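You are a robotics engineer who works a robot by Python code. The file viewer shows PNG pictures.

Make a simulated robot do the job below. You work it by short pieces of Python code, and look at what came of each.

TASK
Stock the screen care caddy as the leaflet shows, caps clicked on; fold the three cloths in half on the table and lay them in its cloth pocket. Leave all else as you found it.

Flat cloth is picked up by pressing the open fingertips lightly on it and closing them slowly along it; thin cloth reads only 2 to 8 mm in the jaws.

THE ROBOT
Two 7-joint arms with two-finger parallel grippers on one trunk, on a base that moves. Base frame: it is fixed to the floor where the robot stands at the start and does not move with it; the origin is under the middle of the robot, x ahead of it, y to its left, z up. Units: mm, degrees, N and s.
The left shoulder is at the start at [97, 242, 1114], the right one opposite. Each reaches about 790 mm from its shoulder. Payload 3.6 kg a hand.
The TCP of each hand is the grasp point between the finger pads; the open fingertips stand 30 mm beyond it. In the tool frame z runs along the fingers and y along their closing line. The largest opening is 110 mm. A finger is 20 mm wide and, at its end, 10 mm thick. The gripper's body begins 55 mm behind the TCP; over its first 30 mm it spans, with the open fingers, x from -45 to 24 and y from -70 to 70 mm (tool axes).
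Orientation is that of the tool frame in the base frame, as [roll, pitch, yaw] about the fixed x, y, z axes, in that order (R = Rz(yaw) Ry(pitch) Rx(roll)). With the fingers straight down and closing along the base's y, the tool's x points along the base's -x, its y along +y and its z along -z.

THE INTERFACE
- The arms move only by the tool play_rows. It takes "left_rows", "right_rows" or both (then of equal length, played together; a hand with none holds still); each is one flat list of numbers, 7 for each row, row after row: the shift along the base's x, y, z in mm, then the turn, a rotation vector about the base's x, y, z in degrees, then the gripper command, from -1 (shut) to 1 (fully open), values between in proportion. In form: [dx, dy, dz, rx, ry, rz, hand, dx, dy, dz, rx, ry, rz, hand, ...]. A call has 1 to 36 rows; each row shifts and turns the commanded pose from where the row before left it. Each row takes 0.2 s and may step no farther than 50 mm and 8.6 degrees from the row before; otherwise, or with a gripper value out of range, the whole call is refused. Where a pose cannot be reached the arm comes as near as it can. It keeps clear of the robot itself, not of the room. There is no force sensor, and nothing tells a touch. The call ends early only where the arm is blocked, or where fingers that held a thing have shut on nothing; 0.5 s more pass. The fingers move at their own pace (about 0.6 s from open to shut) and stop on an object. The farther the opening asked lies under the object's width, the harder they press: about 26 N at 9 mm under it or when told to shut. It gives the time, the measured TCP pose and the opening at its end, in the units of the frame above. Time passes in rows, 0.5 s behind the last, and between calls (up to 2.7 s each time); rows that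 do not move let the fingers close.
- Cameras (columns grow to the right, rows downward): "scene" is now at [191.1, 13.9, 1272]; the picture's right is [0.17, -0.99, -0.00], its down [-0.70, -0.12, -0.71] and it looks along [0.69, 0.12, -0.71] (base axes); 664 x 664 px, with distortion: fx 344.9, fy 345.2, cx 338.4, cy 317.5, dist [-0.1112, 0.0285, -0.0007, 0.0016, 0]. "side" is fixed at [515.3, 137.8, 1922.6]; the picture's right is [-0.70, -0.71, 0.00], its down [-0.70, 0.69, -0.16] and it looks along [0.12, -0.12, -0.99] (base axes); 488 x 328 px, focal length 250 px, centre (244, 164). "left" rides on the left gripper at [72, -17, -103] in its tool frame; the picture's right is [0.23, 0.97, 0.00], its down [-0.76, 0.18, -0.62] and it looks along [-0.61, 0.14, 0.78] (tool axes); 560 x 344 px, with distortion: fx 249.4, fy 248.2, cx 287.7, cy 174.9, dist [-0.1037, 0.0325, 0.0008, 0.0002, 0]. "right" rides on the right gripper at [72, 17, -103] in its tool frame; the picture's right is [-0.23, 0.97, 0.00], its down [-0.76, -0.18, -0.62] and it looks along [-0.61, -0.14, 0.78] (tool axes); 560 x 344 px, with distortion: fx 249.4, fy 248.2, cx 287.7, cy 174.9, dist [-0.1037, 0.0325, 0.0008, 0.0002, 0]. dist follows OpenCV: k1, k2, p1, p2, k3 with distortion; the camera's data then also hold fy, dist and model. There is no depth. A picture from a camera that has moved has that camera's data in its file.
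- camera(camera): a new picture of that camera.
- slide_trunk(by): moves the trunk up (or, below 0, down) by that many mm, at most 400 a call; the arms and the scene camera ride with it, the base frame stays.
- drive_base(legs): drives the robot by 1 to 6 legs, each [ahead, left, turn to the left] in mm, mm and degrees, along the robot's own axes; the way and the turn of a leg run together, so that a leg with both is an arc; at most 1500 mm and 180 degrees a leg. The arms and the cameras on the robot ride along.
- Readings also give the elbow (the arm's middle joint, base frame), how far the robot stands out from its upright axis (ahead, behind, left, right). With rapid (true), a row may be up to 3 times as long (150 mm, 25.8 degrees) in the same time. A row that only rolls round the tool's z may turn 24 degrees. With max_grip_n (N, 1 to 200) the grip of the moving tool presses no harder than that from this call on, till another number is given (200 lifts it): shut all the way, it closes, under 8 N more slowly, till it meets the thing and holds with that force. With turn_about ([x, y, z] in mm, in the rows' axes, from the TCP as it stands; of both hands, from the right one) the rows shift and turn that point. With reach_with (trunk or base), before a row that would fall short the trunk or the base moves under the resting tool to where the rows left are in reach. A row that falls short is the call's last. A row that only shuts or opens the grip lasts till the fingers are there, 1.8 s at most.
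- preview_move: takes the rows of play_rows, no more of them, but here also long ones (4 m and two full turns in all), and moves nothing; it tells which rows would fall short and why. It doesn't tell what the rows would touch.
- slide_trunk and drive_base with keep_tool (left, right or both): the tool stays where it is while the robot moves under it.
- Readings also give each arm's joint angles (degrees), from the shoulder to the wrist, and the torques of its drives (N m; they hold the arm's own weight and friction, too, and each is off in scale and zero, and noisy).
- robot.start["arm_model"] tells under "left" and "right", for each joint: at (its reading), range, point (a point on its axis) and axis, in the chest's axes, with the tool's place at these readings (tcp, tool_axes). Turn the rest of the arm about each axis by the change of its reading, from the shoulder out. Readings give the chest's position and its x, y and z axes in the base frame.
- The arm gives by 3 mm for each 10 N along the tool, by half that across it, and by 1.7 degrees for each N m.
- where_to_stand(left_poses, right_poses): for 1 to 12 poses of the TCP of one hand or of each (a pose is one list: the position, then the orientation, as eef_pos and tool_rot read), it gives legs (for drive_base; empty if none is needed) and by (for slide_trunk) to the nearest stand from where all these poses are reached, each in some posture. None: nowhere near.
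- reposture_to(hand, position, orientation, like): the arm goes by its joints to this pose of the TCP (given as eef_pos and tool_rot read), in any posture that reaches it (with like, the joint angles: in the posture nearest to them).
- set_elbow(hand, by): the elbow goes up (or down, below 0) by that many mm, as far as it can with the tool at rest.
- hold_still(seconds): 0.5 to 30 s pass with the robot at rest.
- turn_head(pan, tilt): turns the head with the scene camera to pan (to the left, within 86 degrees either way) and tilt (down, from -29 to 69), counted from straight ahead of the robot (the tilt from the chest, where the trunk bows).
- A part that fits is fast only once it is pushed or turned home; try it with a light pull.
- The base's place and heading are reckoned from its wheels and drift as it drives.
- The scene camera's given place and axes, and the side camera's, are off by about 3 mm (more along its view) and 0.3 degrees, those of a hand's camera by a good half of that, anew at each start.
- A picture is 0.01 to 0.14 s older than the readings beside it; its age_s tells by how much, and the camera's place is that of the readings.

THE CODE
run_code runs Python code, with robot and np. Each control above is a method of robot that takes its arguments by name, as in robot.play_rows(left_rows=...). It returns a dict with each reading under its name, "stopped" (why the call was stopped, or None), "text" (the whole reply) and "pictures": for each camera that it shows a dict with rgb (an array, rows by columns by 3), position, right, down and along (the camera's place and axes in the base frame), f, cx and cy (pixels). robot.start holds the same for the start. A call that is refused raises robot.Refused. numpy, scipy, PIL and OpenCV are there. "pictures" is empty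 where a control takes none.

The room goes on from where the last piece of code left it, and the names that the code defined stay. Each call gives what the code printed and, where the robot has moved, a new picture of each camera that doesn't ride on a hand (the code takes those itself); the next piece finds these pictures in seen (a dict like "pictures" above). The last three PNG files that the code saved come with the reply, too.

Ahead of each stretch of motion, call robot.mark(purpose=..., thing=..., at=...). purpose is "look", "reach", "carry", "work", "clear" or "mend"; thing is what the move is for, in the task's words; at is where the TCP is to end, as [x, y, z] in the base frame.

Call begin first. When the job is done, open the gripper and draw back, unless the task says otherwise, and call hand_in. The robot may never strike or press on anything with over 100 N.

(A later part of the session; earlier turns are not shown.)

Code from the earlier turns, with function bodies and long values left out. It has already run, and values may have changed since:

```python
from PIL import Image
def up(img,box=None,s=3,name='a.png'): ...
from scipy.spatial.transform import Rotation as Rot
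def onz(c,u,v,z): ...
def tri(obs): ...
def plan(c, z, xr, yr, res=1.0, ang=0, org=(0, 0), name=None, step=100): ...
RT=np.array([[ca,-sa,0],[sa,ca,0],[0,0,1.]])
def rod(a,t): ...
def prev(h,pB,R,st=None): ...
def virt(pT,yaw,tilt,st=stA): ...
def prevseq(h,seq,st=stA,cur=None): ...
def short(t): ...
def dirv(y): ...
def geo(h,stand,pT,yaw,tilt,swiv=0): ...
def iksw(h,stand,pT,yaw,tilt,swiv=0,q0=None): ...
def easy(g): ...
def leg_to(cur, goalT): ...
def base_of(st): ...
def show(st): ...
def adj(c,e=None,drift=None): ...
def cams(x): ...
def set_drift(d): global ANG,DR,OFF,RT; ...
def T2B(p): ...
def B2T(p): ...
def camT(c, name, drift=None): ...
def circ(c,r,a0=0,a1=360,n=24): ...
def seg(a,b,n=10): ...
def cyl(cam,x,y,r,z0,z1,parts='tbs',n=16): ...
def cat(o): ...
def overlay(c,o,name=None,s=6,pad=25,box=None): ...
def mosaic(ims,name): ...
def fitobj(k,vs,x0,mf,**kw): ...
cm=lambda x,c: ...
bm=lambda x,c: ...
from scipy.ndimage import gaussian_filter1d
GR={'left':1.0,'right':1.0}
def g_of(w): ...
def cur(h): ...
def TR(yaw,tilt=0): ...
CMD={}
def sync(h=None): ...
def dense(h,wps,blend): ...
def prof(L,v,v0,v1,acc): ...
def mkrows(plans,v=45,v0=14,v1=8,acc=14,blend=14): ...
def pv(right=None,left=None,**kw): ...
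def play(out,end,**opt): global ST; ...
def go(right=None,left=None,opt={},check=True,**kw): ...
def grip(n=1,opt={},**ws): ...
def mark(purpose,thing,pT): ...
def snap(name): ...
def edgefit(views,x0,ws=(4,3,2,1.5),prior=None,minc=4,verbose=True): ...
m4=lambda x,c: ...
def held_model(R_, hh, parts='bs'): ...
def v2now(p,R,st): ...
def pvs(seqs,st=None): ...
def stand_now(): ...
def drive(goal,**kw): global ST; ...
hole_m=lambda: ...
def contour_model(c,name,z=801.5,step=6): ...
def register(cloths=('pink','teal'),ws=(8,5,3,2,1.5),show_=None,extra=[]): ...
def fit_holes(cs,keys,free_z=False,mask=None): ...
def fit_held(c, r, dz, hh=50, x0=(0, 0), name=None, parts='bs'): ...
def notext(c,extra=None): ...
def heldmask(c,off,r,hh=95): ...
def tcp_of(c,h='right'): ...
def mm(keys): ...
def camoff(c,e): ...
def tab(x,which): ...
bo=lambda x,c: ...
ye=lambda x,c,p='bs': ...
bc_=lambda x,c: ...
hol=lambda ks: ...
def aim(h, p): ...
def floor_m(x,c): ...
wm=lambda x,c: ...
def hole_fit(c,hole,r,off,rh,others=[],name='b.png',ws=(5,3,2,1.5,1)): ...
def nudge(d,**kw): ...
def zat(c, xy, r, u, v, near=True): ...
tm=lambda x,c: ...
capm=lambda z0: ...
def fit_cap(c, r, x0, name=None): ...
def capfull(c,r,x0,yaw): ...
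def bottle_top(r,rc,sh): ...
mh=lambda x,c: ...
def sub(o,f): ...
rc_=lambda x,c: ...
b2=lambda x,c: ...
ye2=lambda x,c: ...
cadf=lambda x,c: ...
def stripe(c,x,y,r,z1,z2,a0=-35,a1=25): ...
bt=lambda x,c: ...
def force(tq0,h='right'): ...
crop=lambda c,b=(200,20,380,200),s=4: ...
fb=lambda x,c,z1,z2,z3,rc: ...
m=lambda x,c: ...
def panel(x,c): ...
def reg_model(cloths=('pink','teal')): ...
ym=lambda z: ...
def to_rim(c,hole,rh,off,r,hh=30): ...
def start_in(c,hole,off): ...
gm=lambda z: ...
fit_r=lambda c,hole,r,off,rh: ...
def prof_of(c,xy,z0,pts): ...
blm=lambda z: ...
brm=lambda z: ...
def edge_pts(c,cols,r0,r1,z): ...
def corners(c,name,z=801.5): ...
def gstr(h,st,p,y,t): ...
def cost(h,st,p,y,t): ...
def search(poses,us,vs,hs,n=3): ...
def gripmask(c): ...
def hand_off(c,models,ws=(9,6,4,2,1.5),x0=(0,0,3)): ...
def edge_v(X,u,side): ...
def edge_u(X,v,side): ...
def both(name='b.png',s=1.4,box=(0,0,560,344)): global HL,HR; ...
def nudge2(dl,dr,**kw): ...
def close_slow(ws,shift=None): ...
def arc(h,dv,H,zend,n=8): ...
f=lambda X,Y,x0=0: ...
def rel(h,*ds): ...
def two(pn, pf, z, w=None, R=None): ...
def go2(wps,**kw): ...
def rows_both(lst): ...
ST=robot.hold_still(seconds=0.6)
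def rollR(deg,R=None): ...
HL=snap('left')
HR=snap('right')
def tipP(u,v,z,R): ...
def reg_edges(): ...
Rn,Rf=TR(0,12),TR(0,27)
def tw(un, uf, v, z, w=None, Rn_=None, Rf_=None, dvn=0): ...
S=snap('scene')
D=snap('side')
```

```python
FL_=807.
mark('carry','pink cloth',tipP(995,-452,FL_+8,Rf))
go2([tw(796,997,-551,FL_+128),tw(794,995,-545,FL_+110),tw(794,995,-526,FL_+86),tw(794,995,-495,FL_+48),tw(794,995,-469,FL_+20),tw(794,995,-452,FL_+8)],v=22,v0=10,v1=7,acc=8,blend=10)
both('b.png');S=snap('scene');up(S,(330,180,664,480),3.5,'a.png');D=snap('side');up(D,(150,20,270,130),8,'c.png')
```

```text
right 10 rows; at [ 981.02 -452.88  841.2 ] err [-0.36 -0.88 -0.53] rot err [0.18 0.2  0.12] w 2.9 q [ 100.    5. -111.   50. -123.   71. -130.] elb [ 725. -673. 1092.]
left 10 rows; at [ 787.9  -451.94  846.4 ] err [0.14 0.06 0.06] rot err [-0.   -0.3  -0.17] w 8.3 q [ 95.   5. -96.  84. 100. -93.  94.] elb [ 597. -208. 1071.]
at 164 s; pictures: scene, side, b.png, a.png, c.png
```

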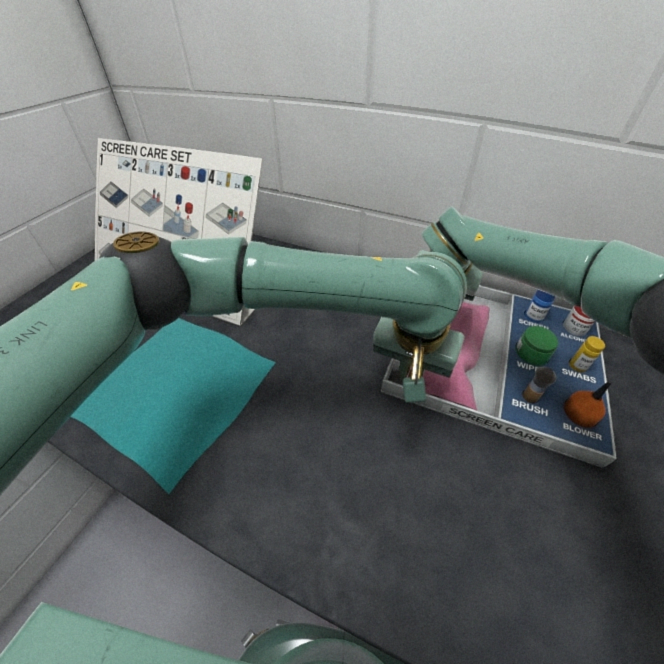

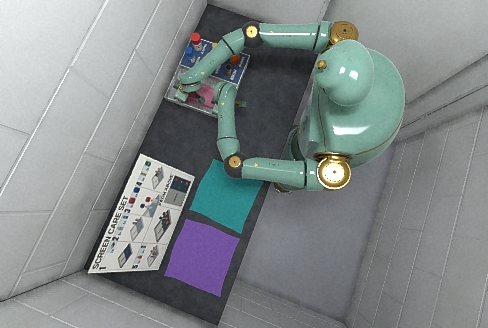

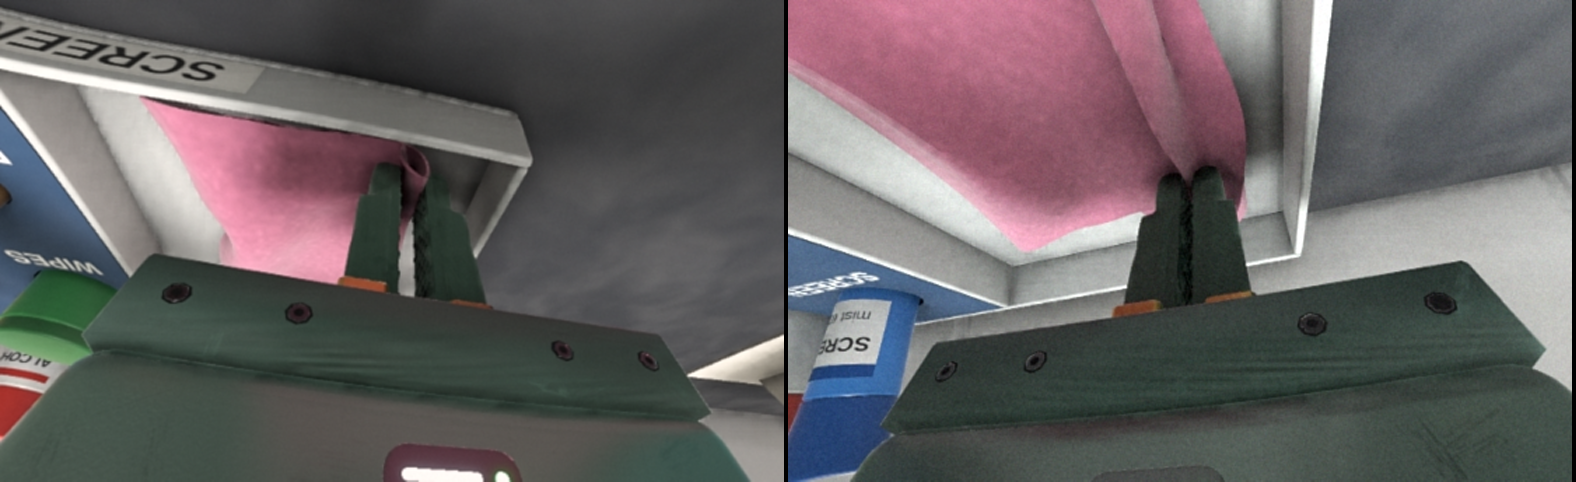

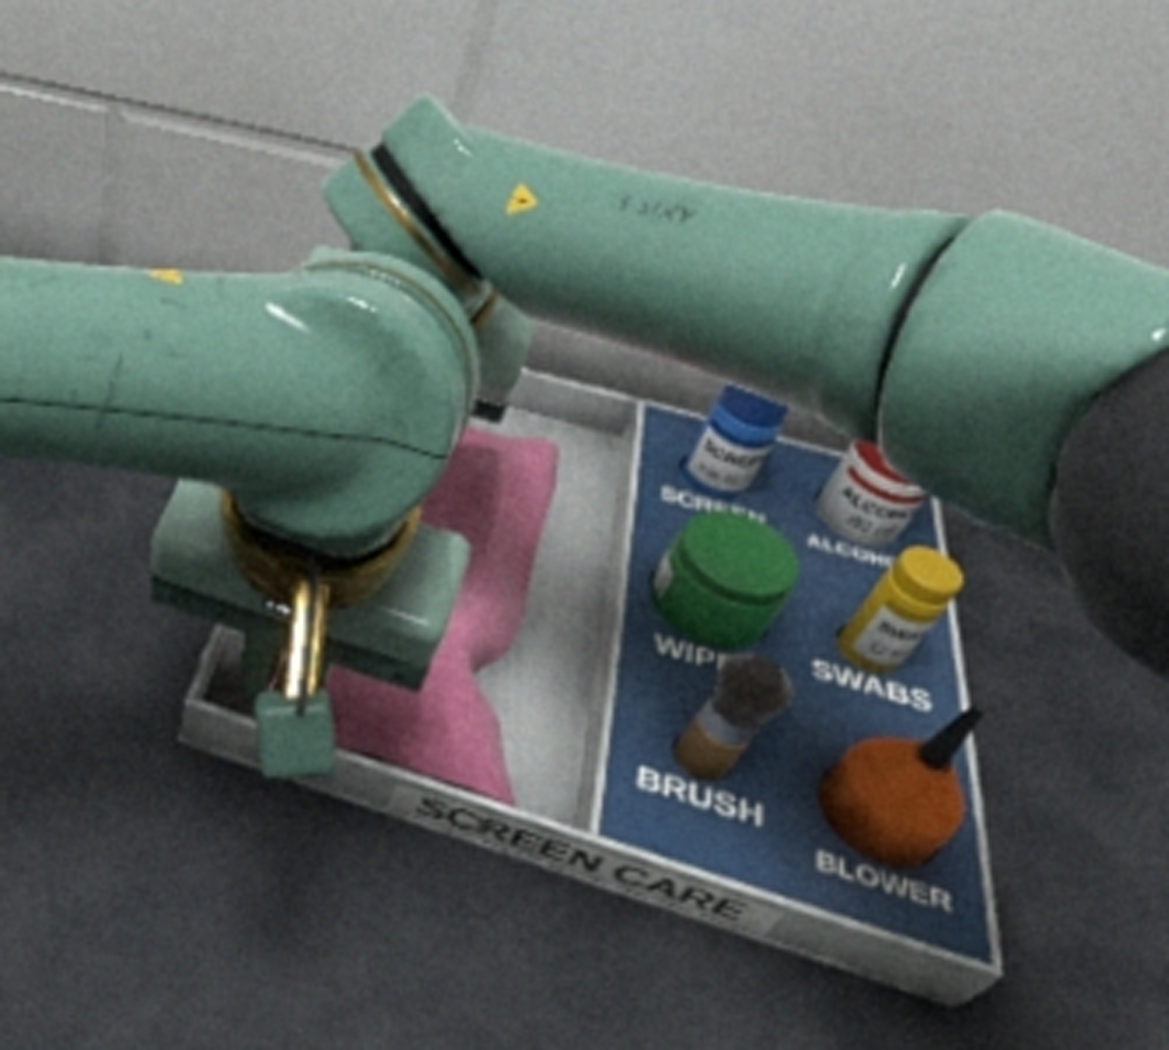

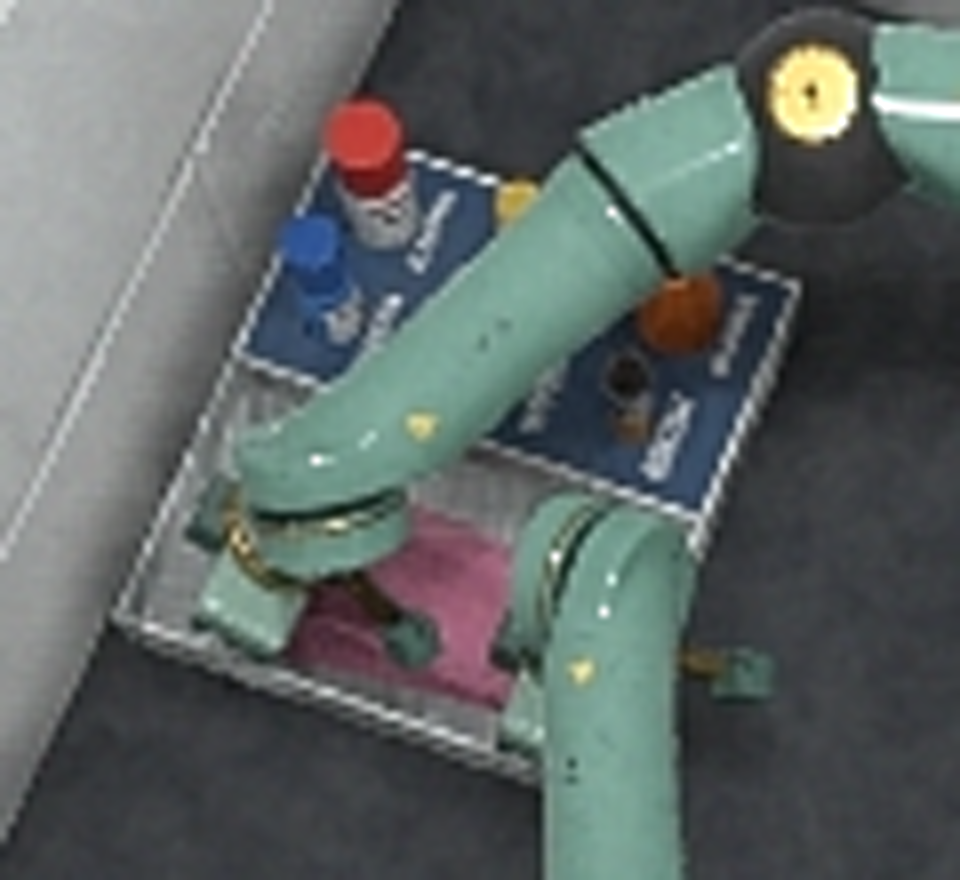

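```python
ims=[]
for c in (S,HL,HR,D):
    plan(c,808 if c in (HL,HR) else 805,(730,1070),(-610,-390),0.5,0,name='t.png',step=50) if False else None
for c,z in ((S,805),(HL,809),(HR,808),(D,805)):
    plan(c,z,(730,1070),(-610,-390),0.55,0,name='t.png',step=50);ims.append(np.array(Image.open('t.png')))
mosaic(ims,'a.png')
mosaic([crop(HL,(60,40,340,220),3.6),crop(S,(420,290,510,420),5)],'b.png')
```

```text
at 164 s; pictures: t.png, a.png, b.png
```

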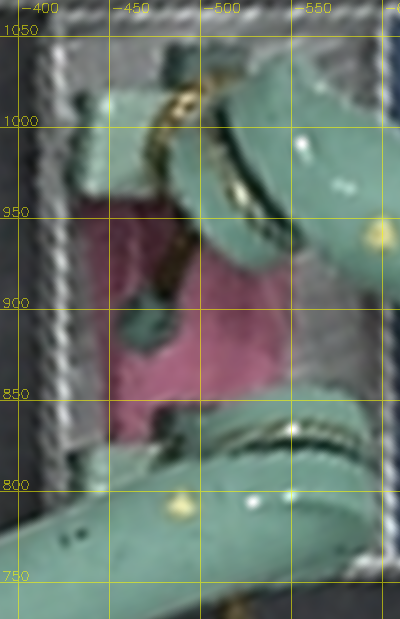

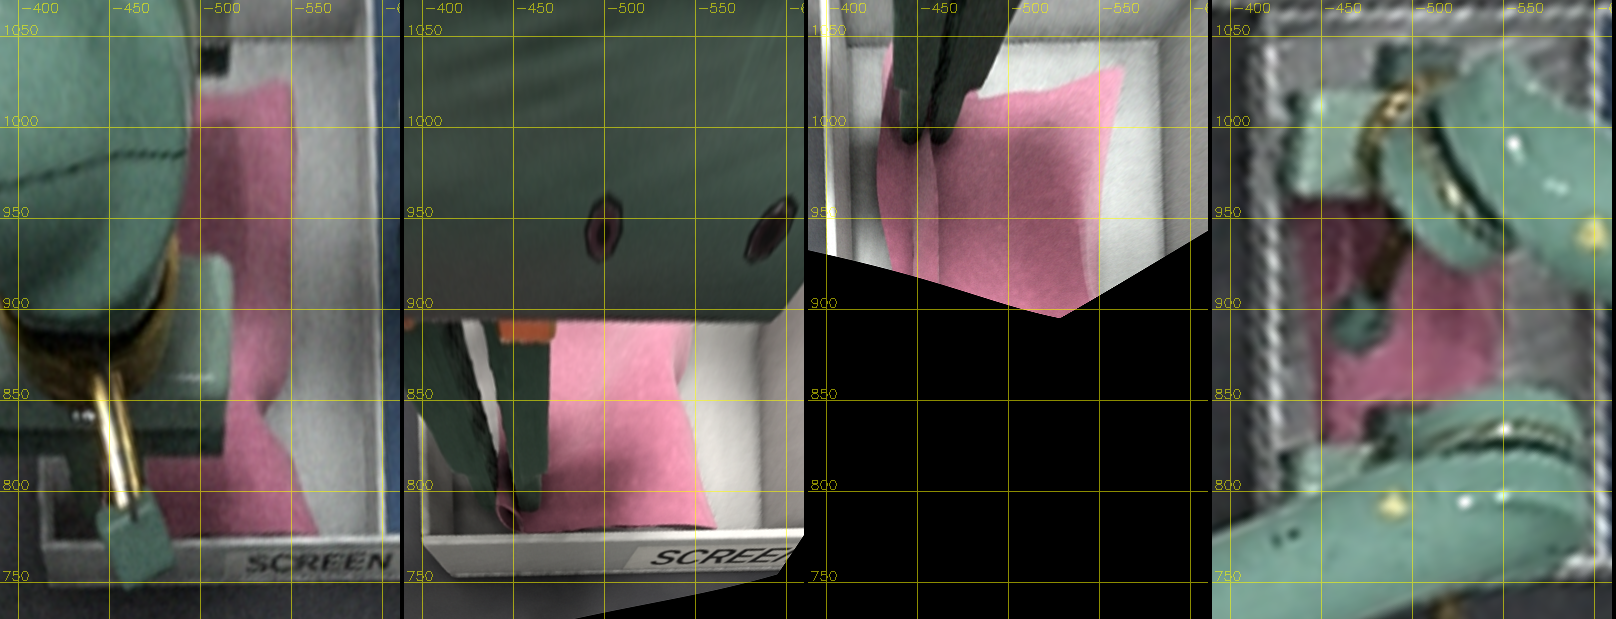

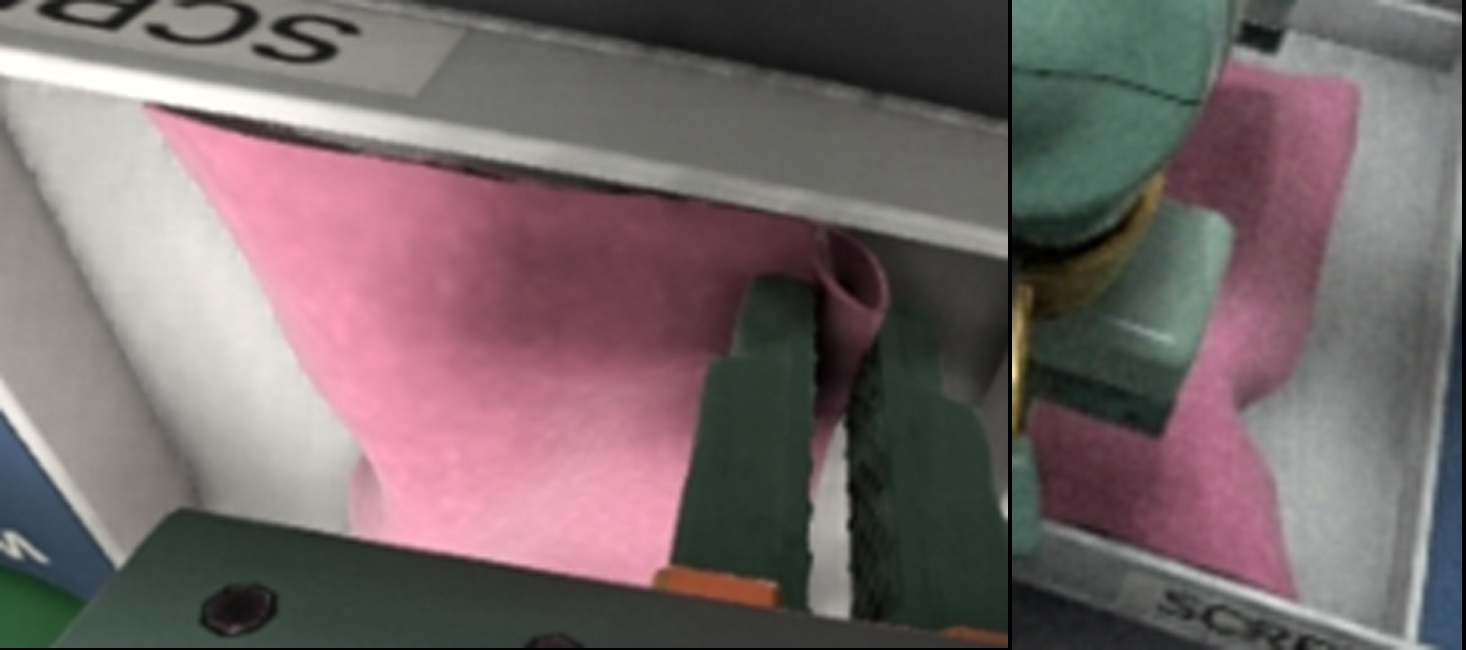

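```python
def avg(name,n=6):
    cs=[snap(name) for _ in range(n)];c=dict(cs[-1]);c['rgb']=np.mean([k['rgb'].astype(float) for k in cs],0).round().astype(np.uint8);return c
def stretch(c,box,s,ch=1,lo=2,hi=98):
    im=crop(c,box,s).astype(float);m=(im[...,0]-im[...,1])>25
    g=im[...,ch];a,b=np.percentile(g[m],[lo,hi]);o=np.clip((g-a)/(b-a),0,1)*255
    out=im*0.5;out[m]=o[m][:,None];return out.astype(np.uint8)
HL=avg('left');HR=avg('right');S=avg('scene')
Image.fromarray(stretch(HR,(0,0,360,200),3.6)).save('a.png')
mosaic([stretch(HL,(90,55,320,210),4),stretch(S,(430,295,505,415),6)],'b.png')
print(tri([(HR,(1030-788)/1.4-.5,252/1.4-.5),(S,420+(1355-1012)/5-.5,290+82/5-.5)]))
print(HL['position'],HR['position'],S['position'])
```

```text
(array([1013.43, -545.88,  817.72]), [1.9, 1.9])
[ 695.   -467.88  932.1 ] [ 869.95 -437.28  901.4 ] [ 445.73 -485.24 1274.64]
at 164 s; pictures: a.png, b.png
```

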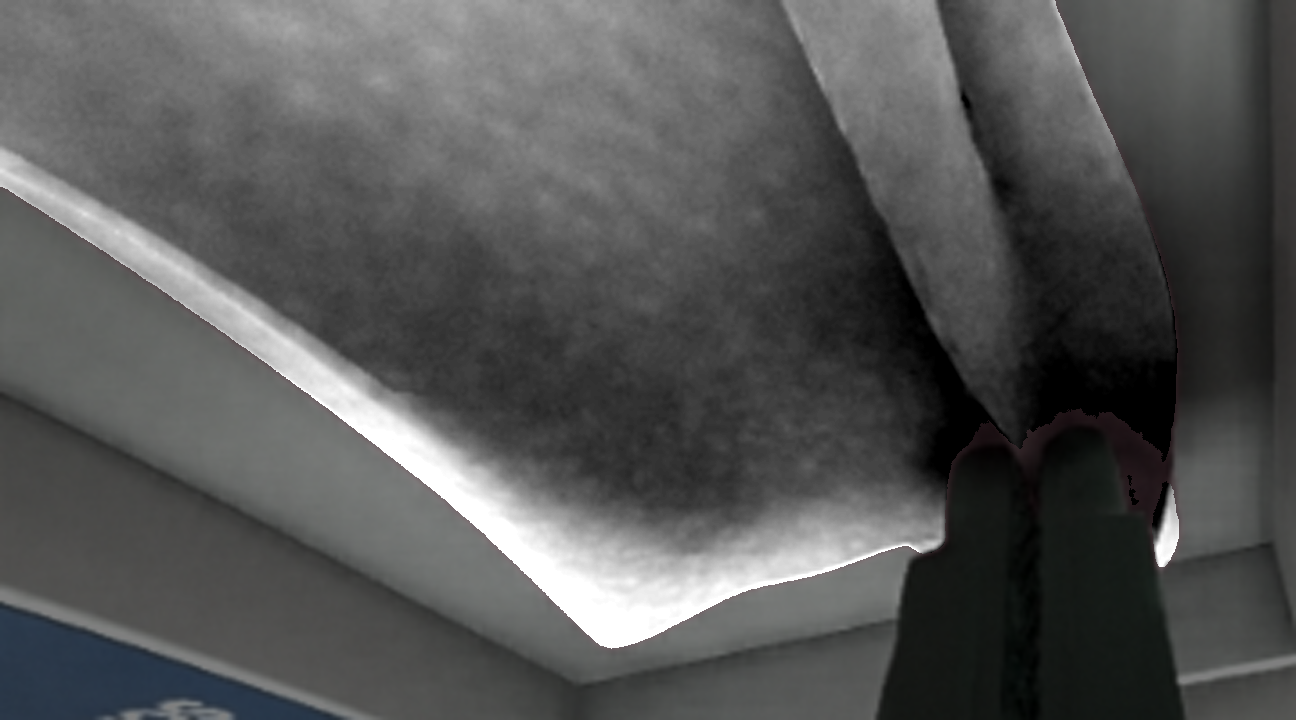

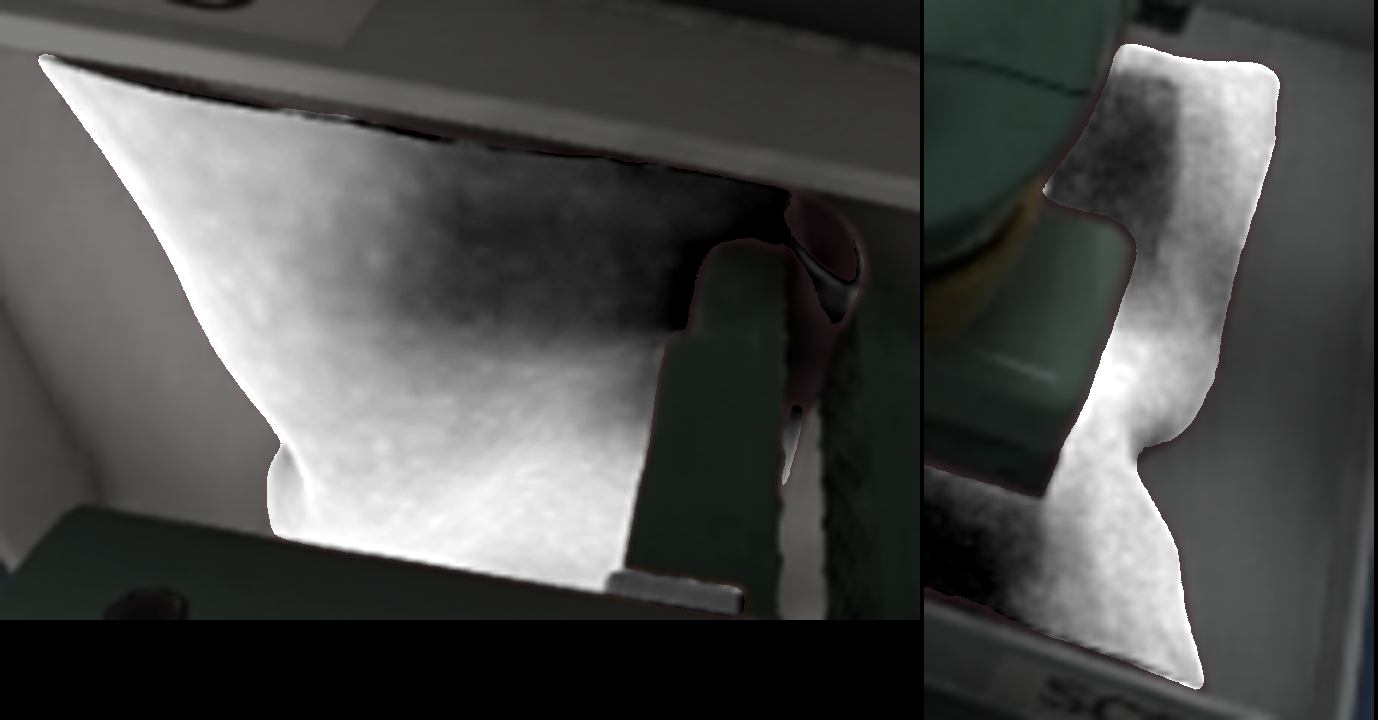

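```python
mark('mend','pink cloth',tipP(997,-392,FL_+150,Rf))
go2([tw(794,995,-447,FL_+55),tw(795,997,-428,FL_+128),tw(795,997,-392,FL_+152)],v=26,v0=10,v1=9,acc=10,blend=20)
both('b.png');S=snap('scene');up(S,(300,230,560,460),4,'a.png');D=snap('side');up(D,(150,40,270,150),8,'c.png')
```

```text
right 9 rows; at [ 984.25 -392.48  985.8 ] err [ 0.87 -0.48  0.07] rot err [0.09 0.   0.07] w 2.9 q [ 111.  -10. -109.   26. -114.   85. -151.] elb [ 692. -596. 1150.]
left 9 rows; at [ 789.43 -392.23  989.8 ] err [ 0.67 -0.23 -0.54] rot err [-0.   -0.2  -0.17] w 8.2 q [ 111.   15.  -90.   90.  120. -104.   92.] elb [ 579. -159. 1160.]
at 168 s; pictures: scene, side, b.png, a.png, c.png
```

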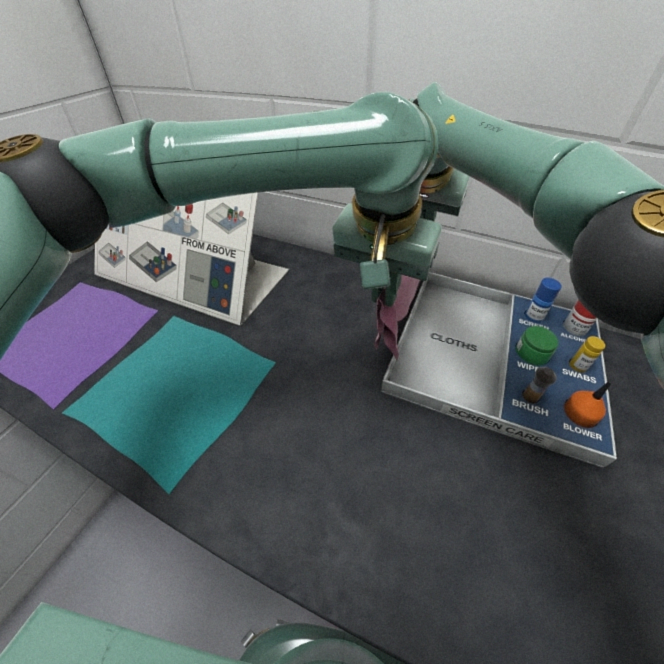

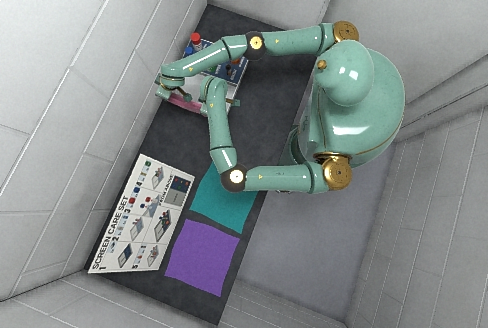

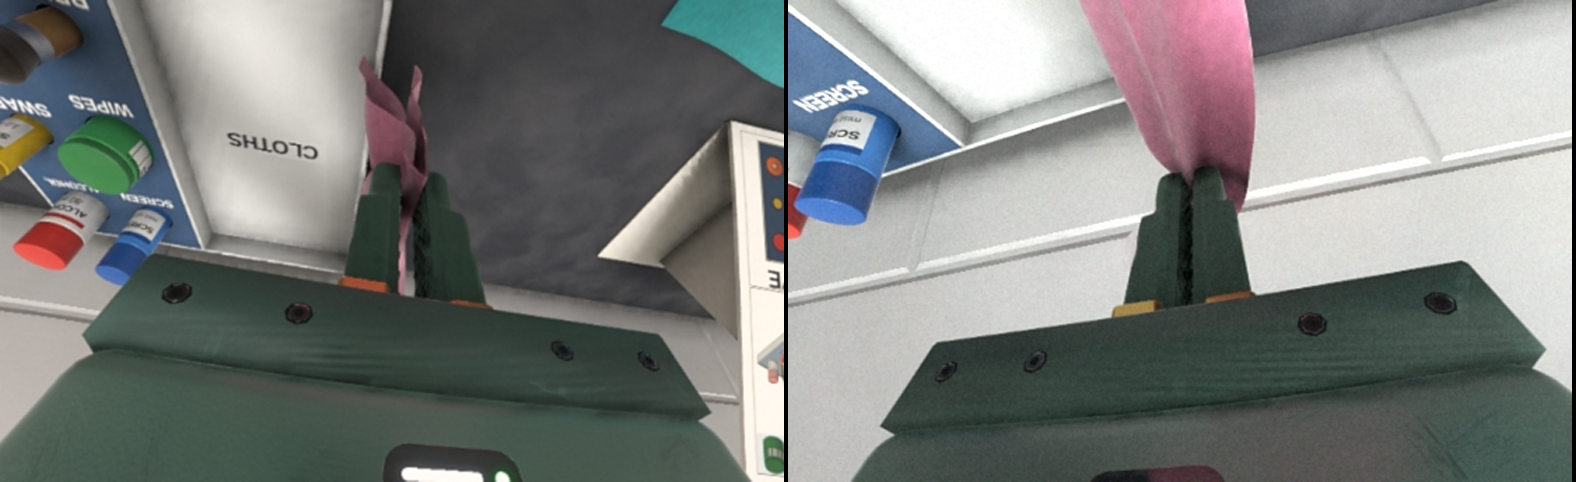

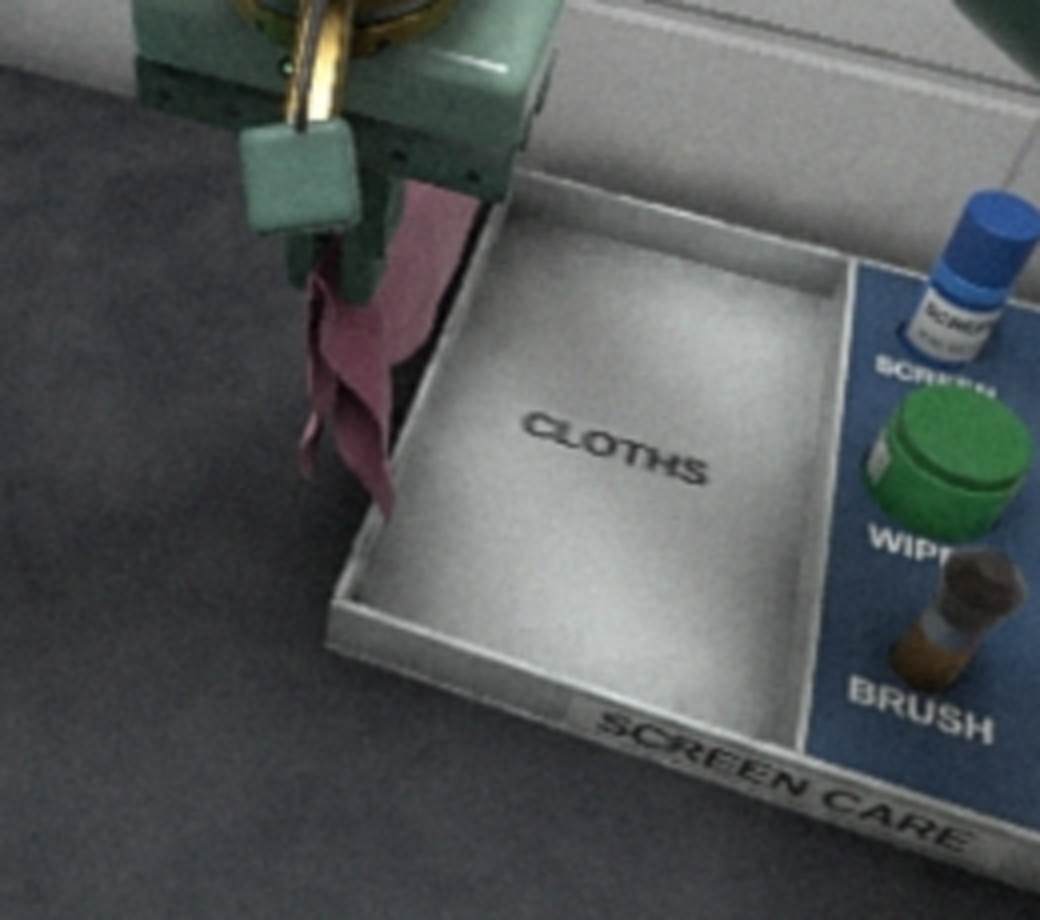

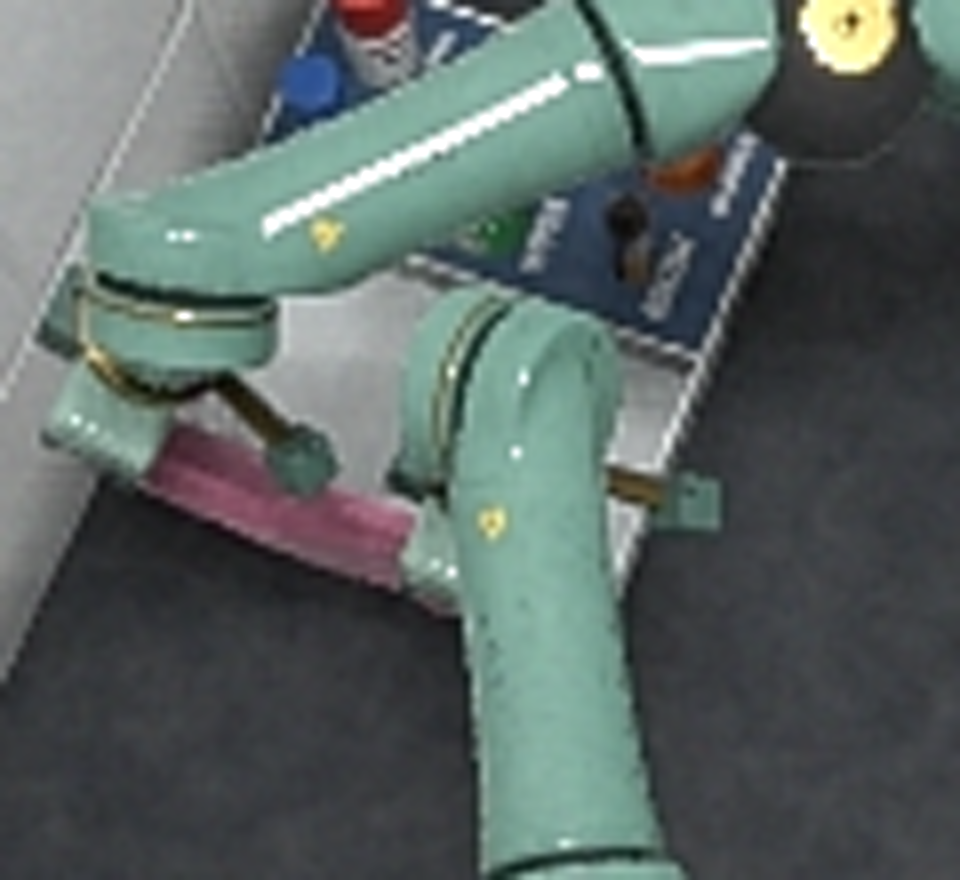

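```python
print('long corner',tri([(HL,362/1.4-.5,57/1.4-.5),(S,300+386/4-.5,230+520/4-.5)]))
print('short corner',tri([(HL,416/1.4-.5,66/1.4-.5),(S,300+306/4-.5,230+478/4-.5)]))
print('blue cap top',tri([(HR,(830-788)/1.4-.5,205/1.4-.5),(S,300+1003/4-.5,230+213/4-.5)]),onz(HR,(830-788)/1.4-.5,205/1.4-.5,916),onz(HR,(864-788)/1.4-.5,208/1.4-.5,916))
print('green',tri([(HL,92/1.4-.5,160/1.4-.5),(S,300+962/4-.5,230+432/4-.5)]))
for px in[(388,10),(383,70),(135,60),(207,245)]:
    print(onz(HL,(px[0])/1.4-.5,px[1]/1.4-.5,833))
print(pvs({'left':[tw(795,997,-372,FL_+125)[0][:2],tw(795,997,-540,FL_+8)[0][:2]],'right':[tw(795,997,-372,FL_+125)[1][:2],tw(795,997,-540,FL_+8)[1][:2]]}))
```

```text
long corner (array([ 795.89, -424.27,  834.44]), [1.1, 1.1])
short corner (array([ 786.08, -390.42,  854.34]), [0.4, 0.4])
blue cap top (array([1000.67, -626.42,  911.17]), [1.0, 1.0]) [ 994.79 -615.7   916.  ] [1004.44 -601.61  916.  ]
green (array([ 908.65, -629.7 ,  866.23]), [0.7, 0.7])
[ 764.65 -413.63  833.  ]
[ 802.69 -409.83  833.  ]
[ 832.54 -586.59  833.  ]
[1047.43 -577.13  833.  ]
row 1 (row 1: the arm is stretched; short by 16.0 mm and 0.0 degrees
at 168 s; pictures: scene, side
```

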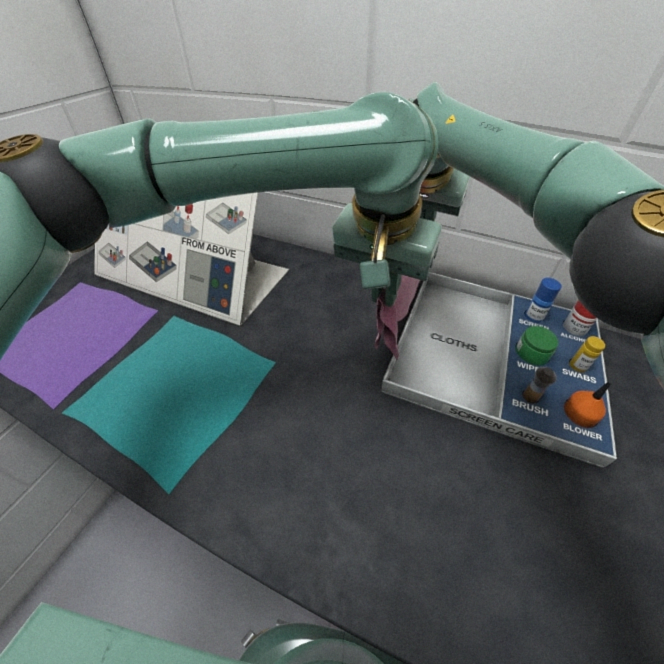

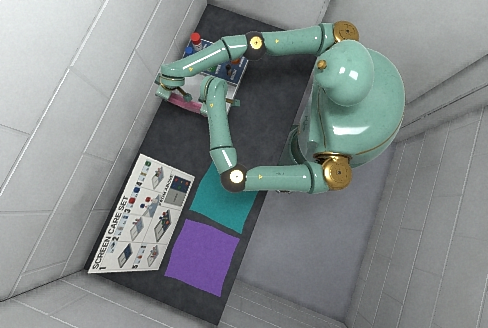

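```python
from scipy.spatial.transform import Slerp
def sync_rows(wps,v=22,v0=10,v1=7,acc=8,blend=8):
    hs=('left','right');P={};Rr={};G={}
    for i,h in enumerate(hs):
        ps=[CMD[h][0]];Rs=[CMD[h][1]];gs=[GR[h]]
        for w in wps:
            q=w[i];ps.append(np.array(q[0],float));Rs.append(Rs[-1] if q[1] is None else q[1]);gs.append(gs[-1] if len(q)<3 or q[2] is None else q[2])
        P[h]=np.array(ps);Rr[h]=Rot.from_matrix(np.array(Rs));G[h]=np.array(gs)
    seg=np.max([np.maximum(np.linalg.norm(np.diff(P[h],axis=0),axis=1),np.degrees((Rr[h][1:]*Rr[h][:-1].inv()).magnitude())*5.6) for h in hs],0)
    s=np.r_[0,np.cumsum(np.maximum(seg,1e-3))];n=max(int(s[-1]),8);sd=np.linspace(0,s[-1],n+1)
    fr=prof(s[-1],v,min(v0,v),min(v1,v),acc);out={};end={}
    for h in hs:
        A=np.c_[np.array([np.interp(sd,s,P[h][:,k]) for k in range(3)]).T,(Slerp(s,Rr[h])(np.clip(sd,0,s[-1]))*Rr[h][0].inv()).as_rotvec()]
        m=min(n,int(4*blend));pad=np.vstack([2*A[0]-A[m:0:-1],A,2*A[-1]-A[-2:-m-2:-1]])
        if blend: A=gaussian_filter1d(pad,min(blend,m/4),axis=0)[m:m+n+1]
        pp,Rp=P[h][0],Rr[h][0];rows=[]
        for f_ in fr:
            a=np.array([np.interp(f_*s[-1],sd,A[:,k]) for k in range(6)]);R=Rot.from_rotvec(a[3:])*Rr[h][0]
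            rows.append([*(RT@(a[:3]-pp)),*(RT@np.degrees((R*Rp.inv()).as_rotvec())),np.interp(f_*s[-1],s,G[h])]);pp,Rp=a[:3],R
        out[h]=np.array(rows);end[h]=(pp,Rp.as_matrix())
    return out,end
def gos(wps,dry=False,**kw):
    out,end=sync_rows(wps,**kw)
    t=robot.preview_move(**{h+'_rows':[float(x) for x in r[:36].ravel()] for h,r in out.items()})['text']
    if dry or 'every row' not in t:
        print(len(out['left']),'rows',short(t))
        if dry: return out
        raise RuntimeError('preview')
    return play(out,end)
W=[tw(796,996,-392,FL_+155,dvn=25),tw(794,993,-399,FL_+131,dvn=26),tw(795,996,-428,FL_+110,dvn=6),tw(797,999,-458,FL_+84),tw(797,999,-497,FL_+46),tw(797,999,-522,FL_+21),tw(797,999,-538,FL_+8)]
mark('mend','pink cloth',W[-1][1][0])
gos(W,v=22,v0=12,v1=7,acc=8,blend=6)
both('b.png');S=snap('scene');up(S,(340,230,640,480),3.6,'a.png');D=snap('side');up(D,(150,20,270,130),8,'c.png')
```

```text
left 14 rows; at [ 791.75 -537.24  846.3 ] err [ 0.99  0.76 -0.04] rot err [ 0.1  -0.3  -0.15] w 8.5 q [ 94. -10. -96.  70. 101. -94.  96.] elb [ 607. -289. 1070.]
right 14 rows; at [ 986.42 -538.62  841.3 ] err [ 1.04 -0.62 -0.43] rot err [0.18 0.2  0.12] w 2.9 q [ 103.   21. -112.   67. -127.   69. -128.] elb [ 737. -760. 1105.]
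at 171 s; pictures: scene, side, b.png, a.png, c.png
```

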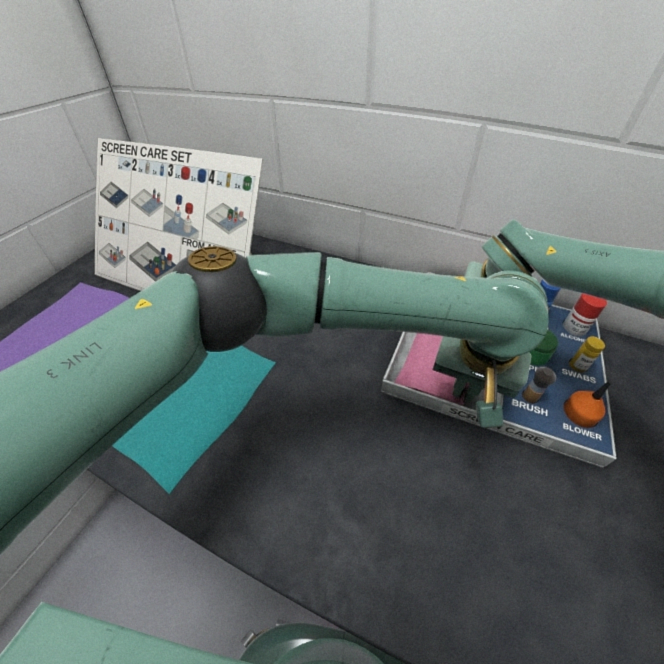

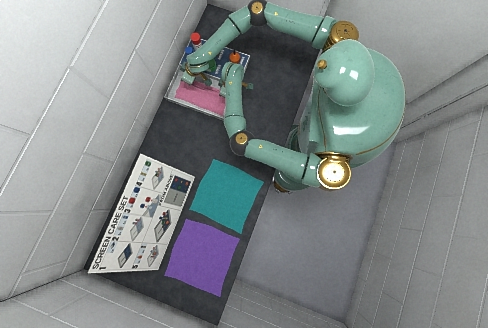

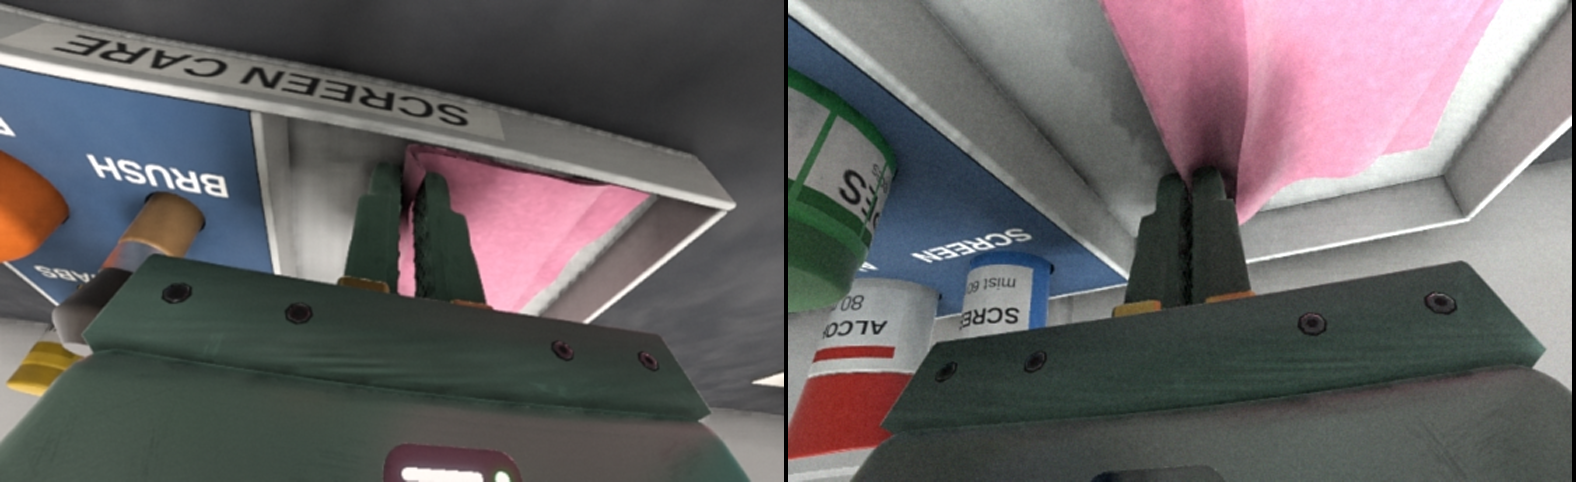

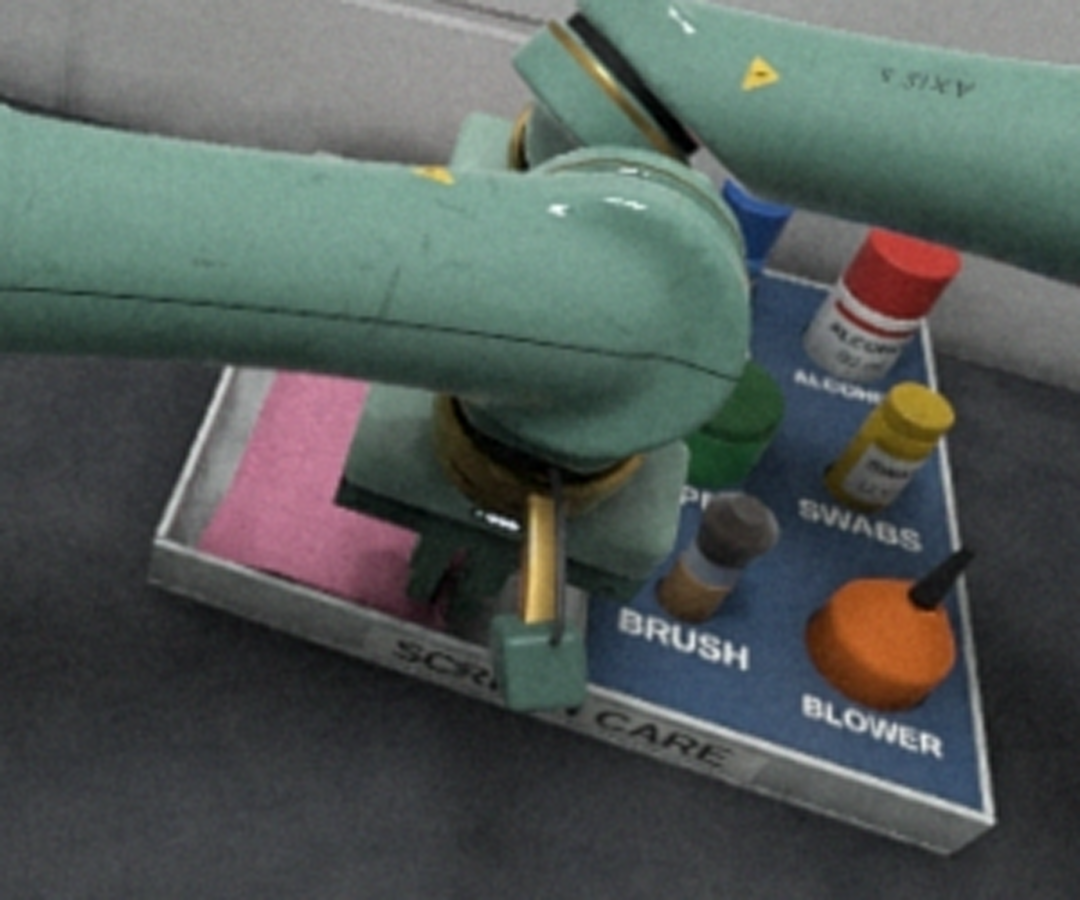

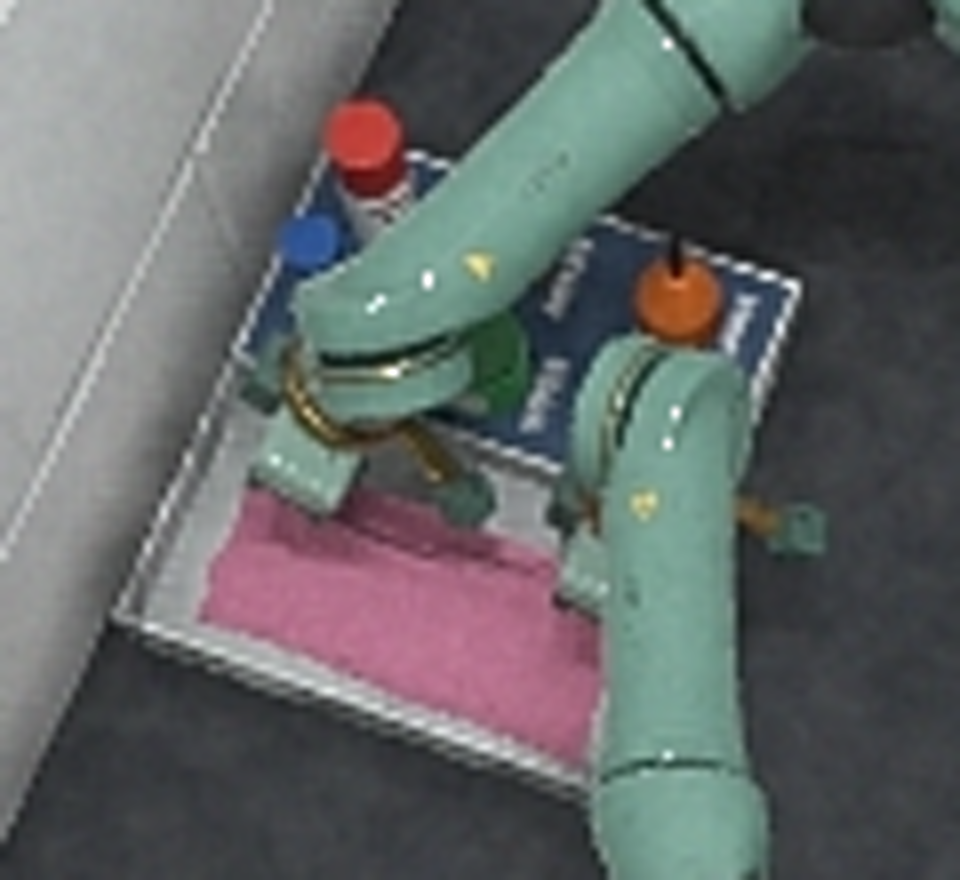

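```python
HL=avg('left',4);HR=avg('right',4);S=avg('scene',4);D=avg('side',4)
def plans(cs,ur=(730,1070),vr=(-610,-390),res=.55,name='a.png',step=50):
    ims=[]
    for c,z in cs:
        plan(c,z,ur,vr,res,0,name='/tmp/t.png',step=step);ims.append(np.array(Image.open('/tmp/t.png')))
    mosaic(ims,name)
plans(((S,805),(HL,809),(HR,808),(D,805)))
mosaic([stretch(HR,(200,0,540,200),2.8),crop(HL,(260,80,480,240),3.5)],'b.png')
```

```text
at 171 s; pictures: t.png, a.png, b.png
```

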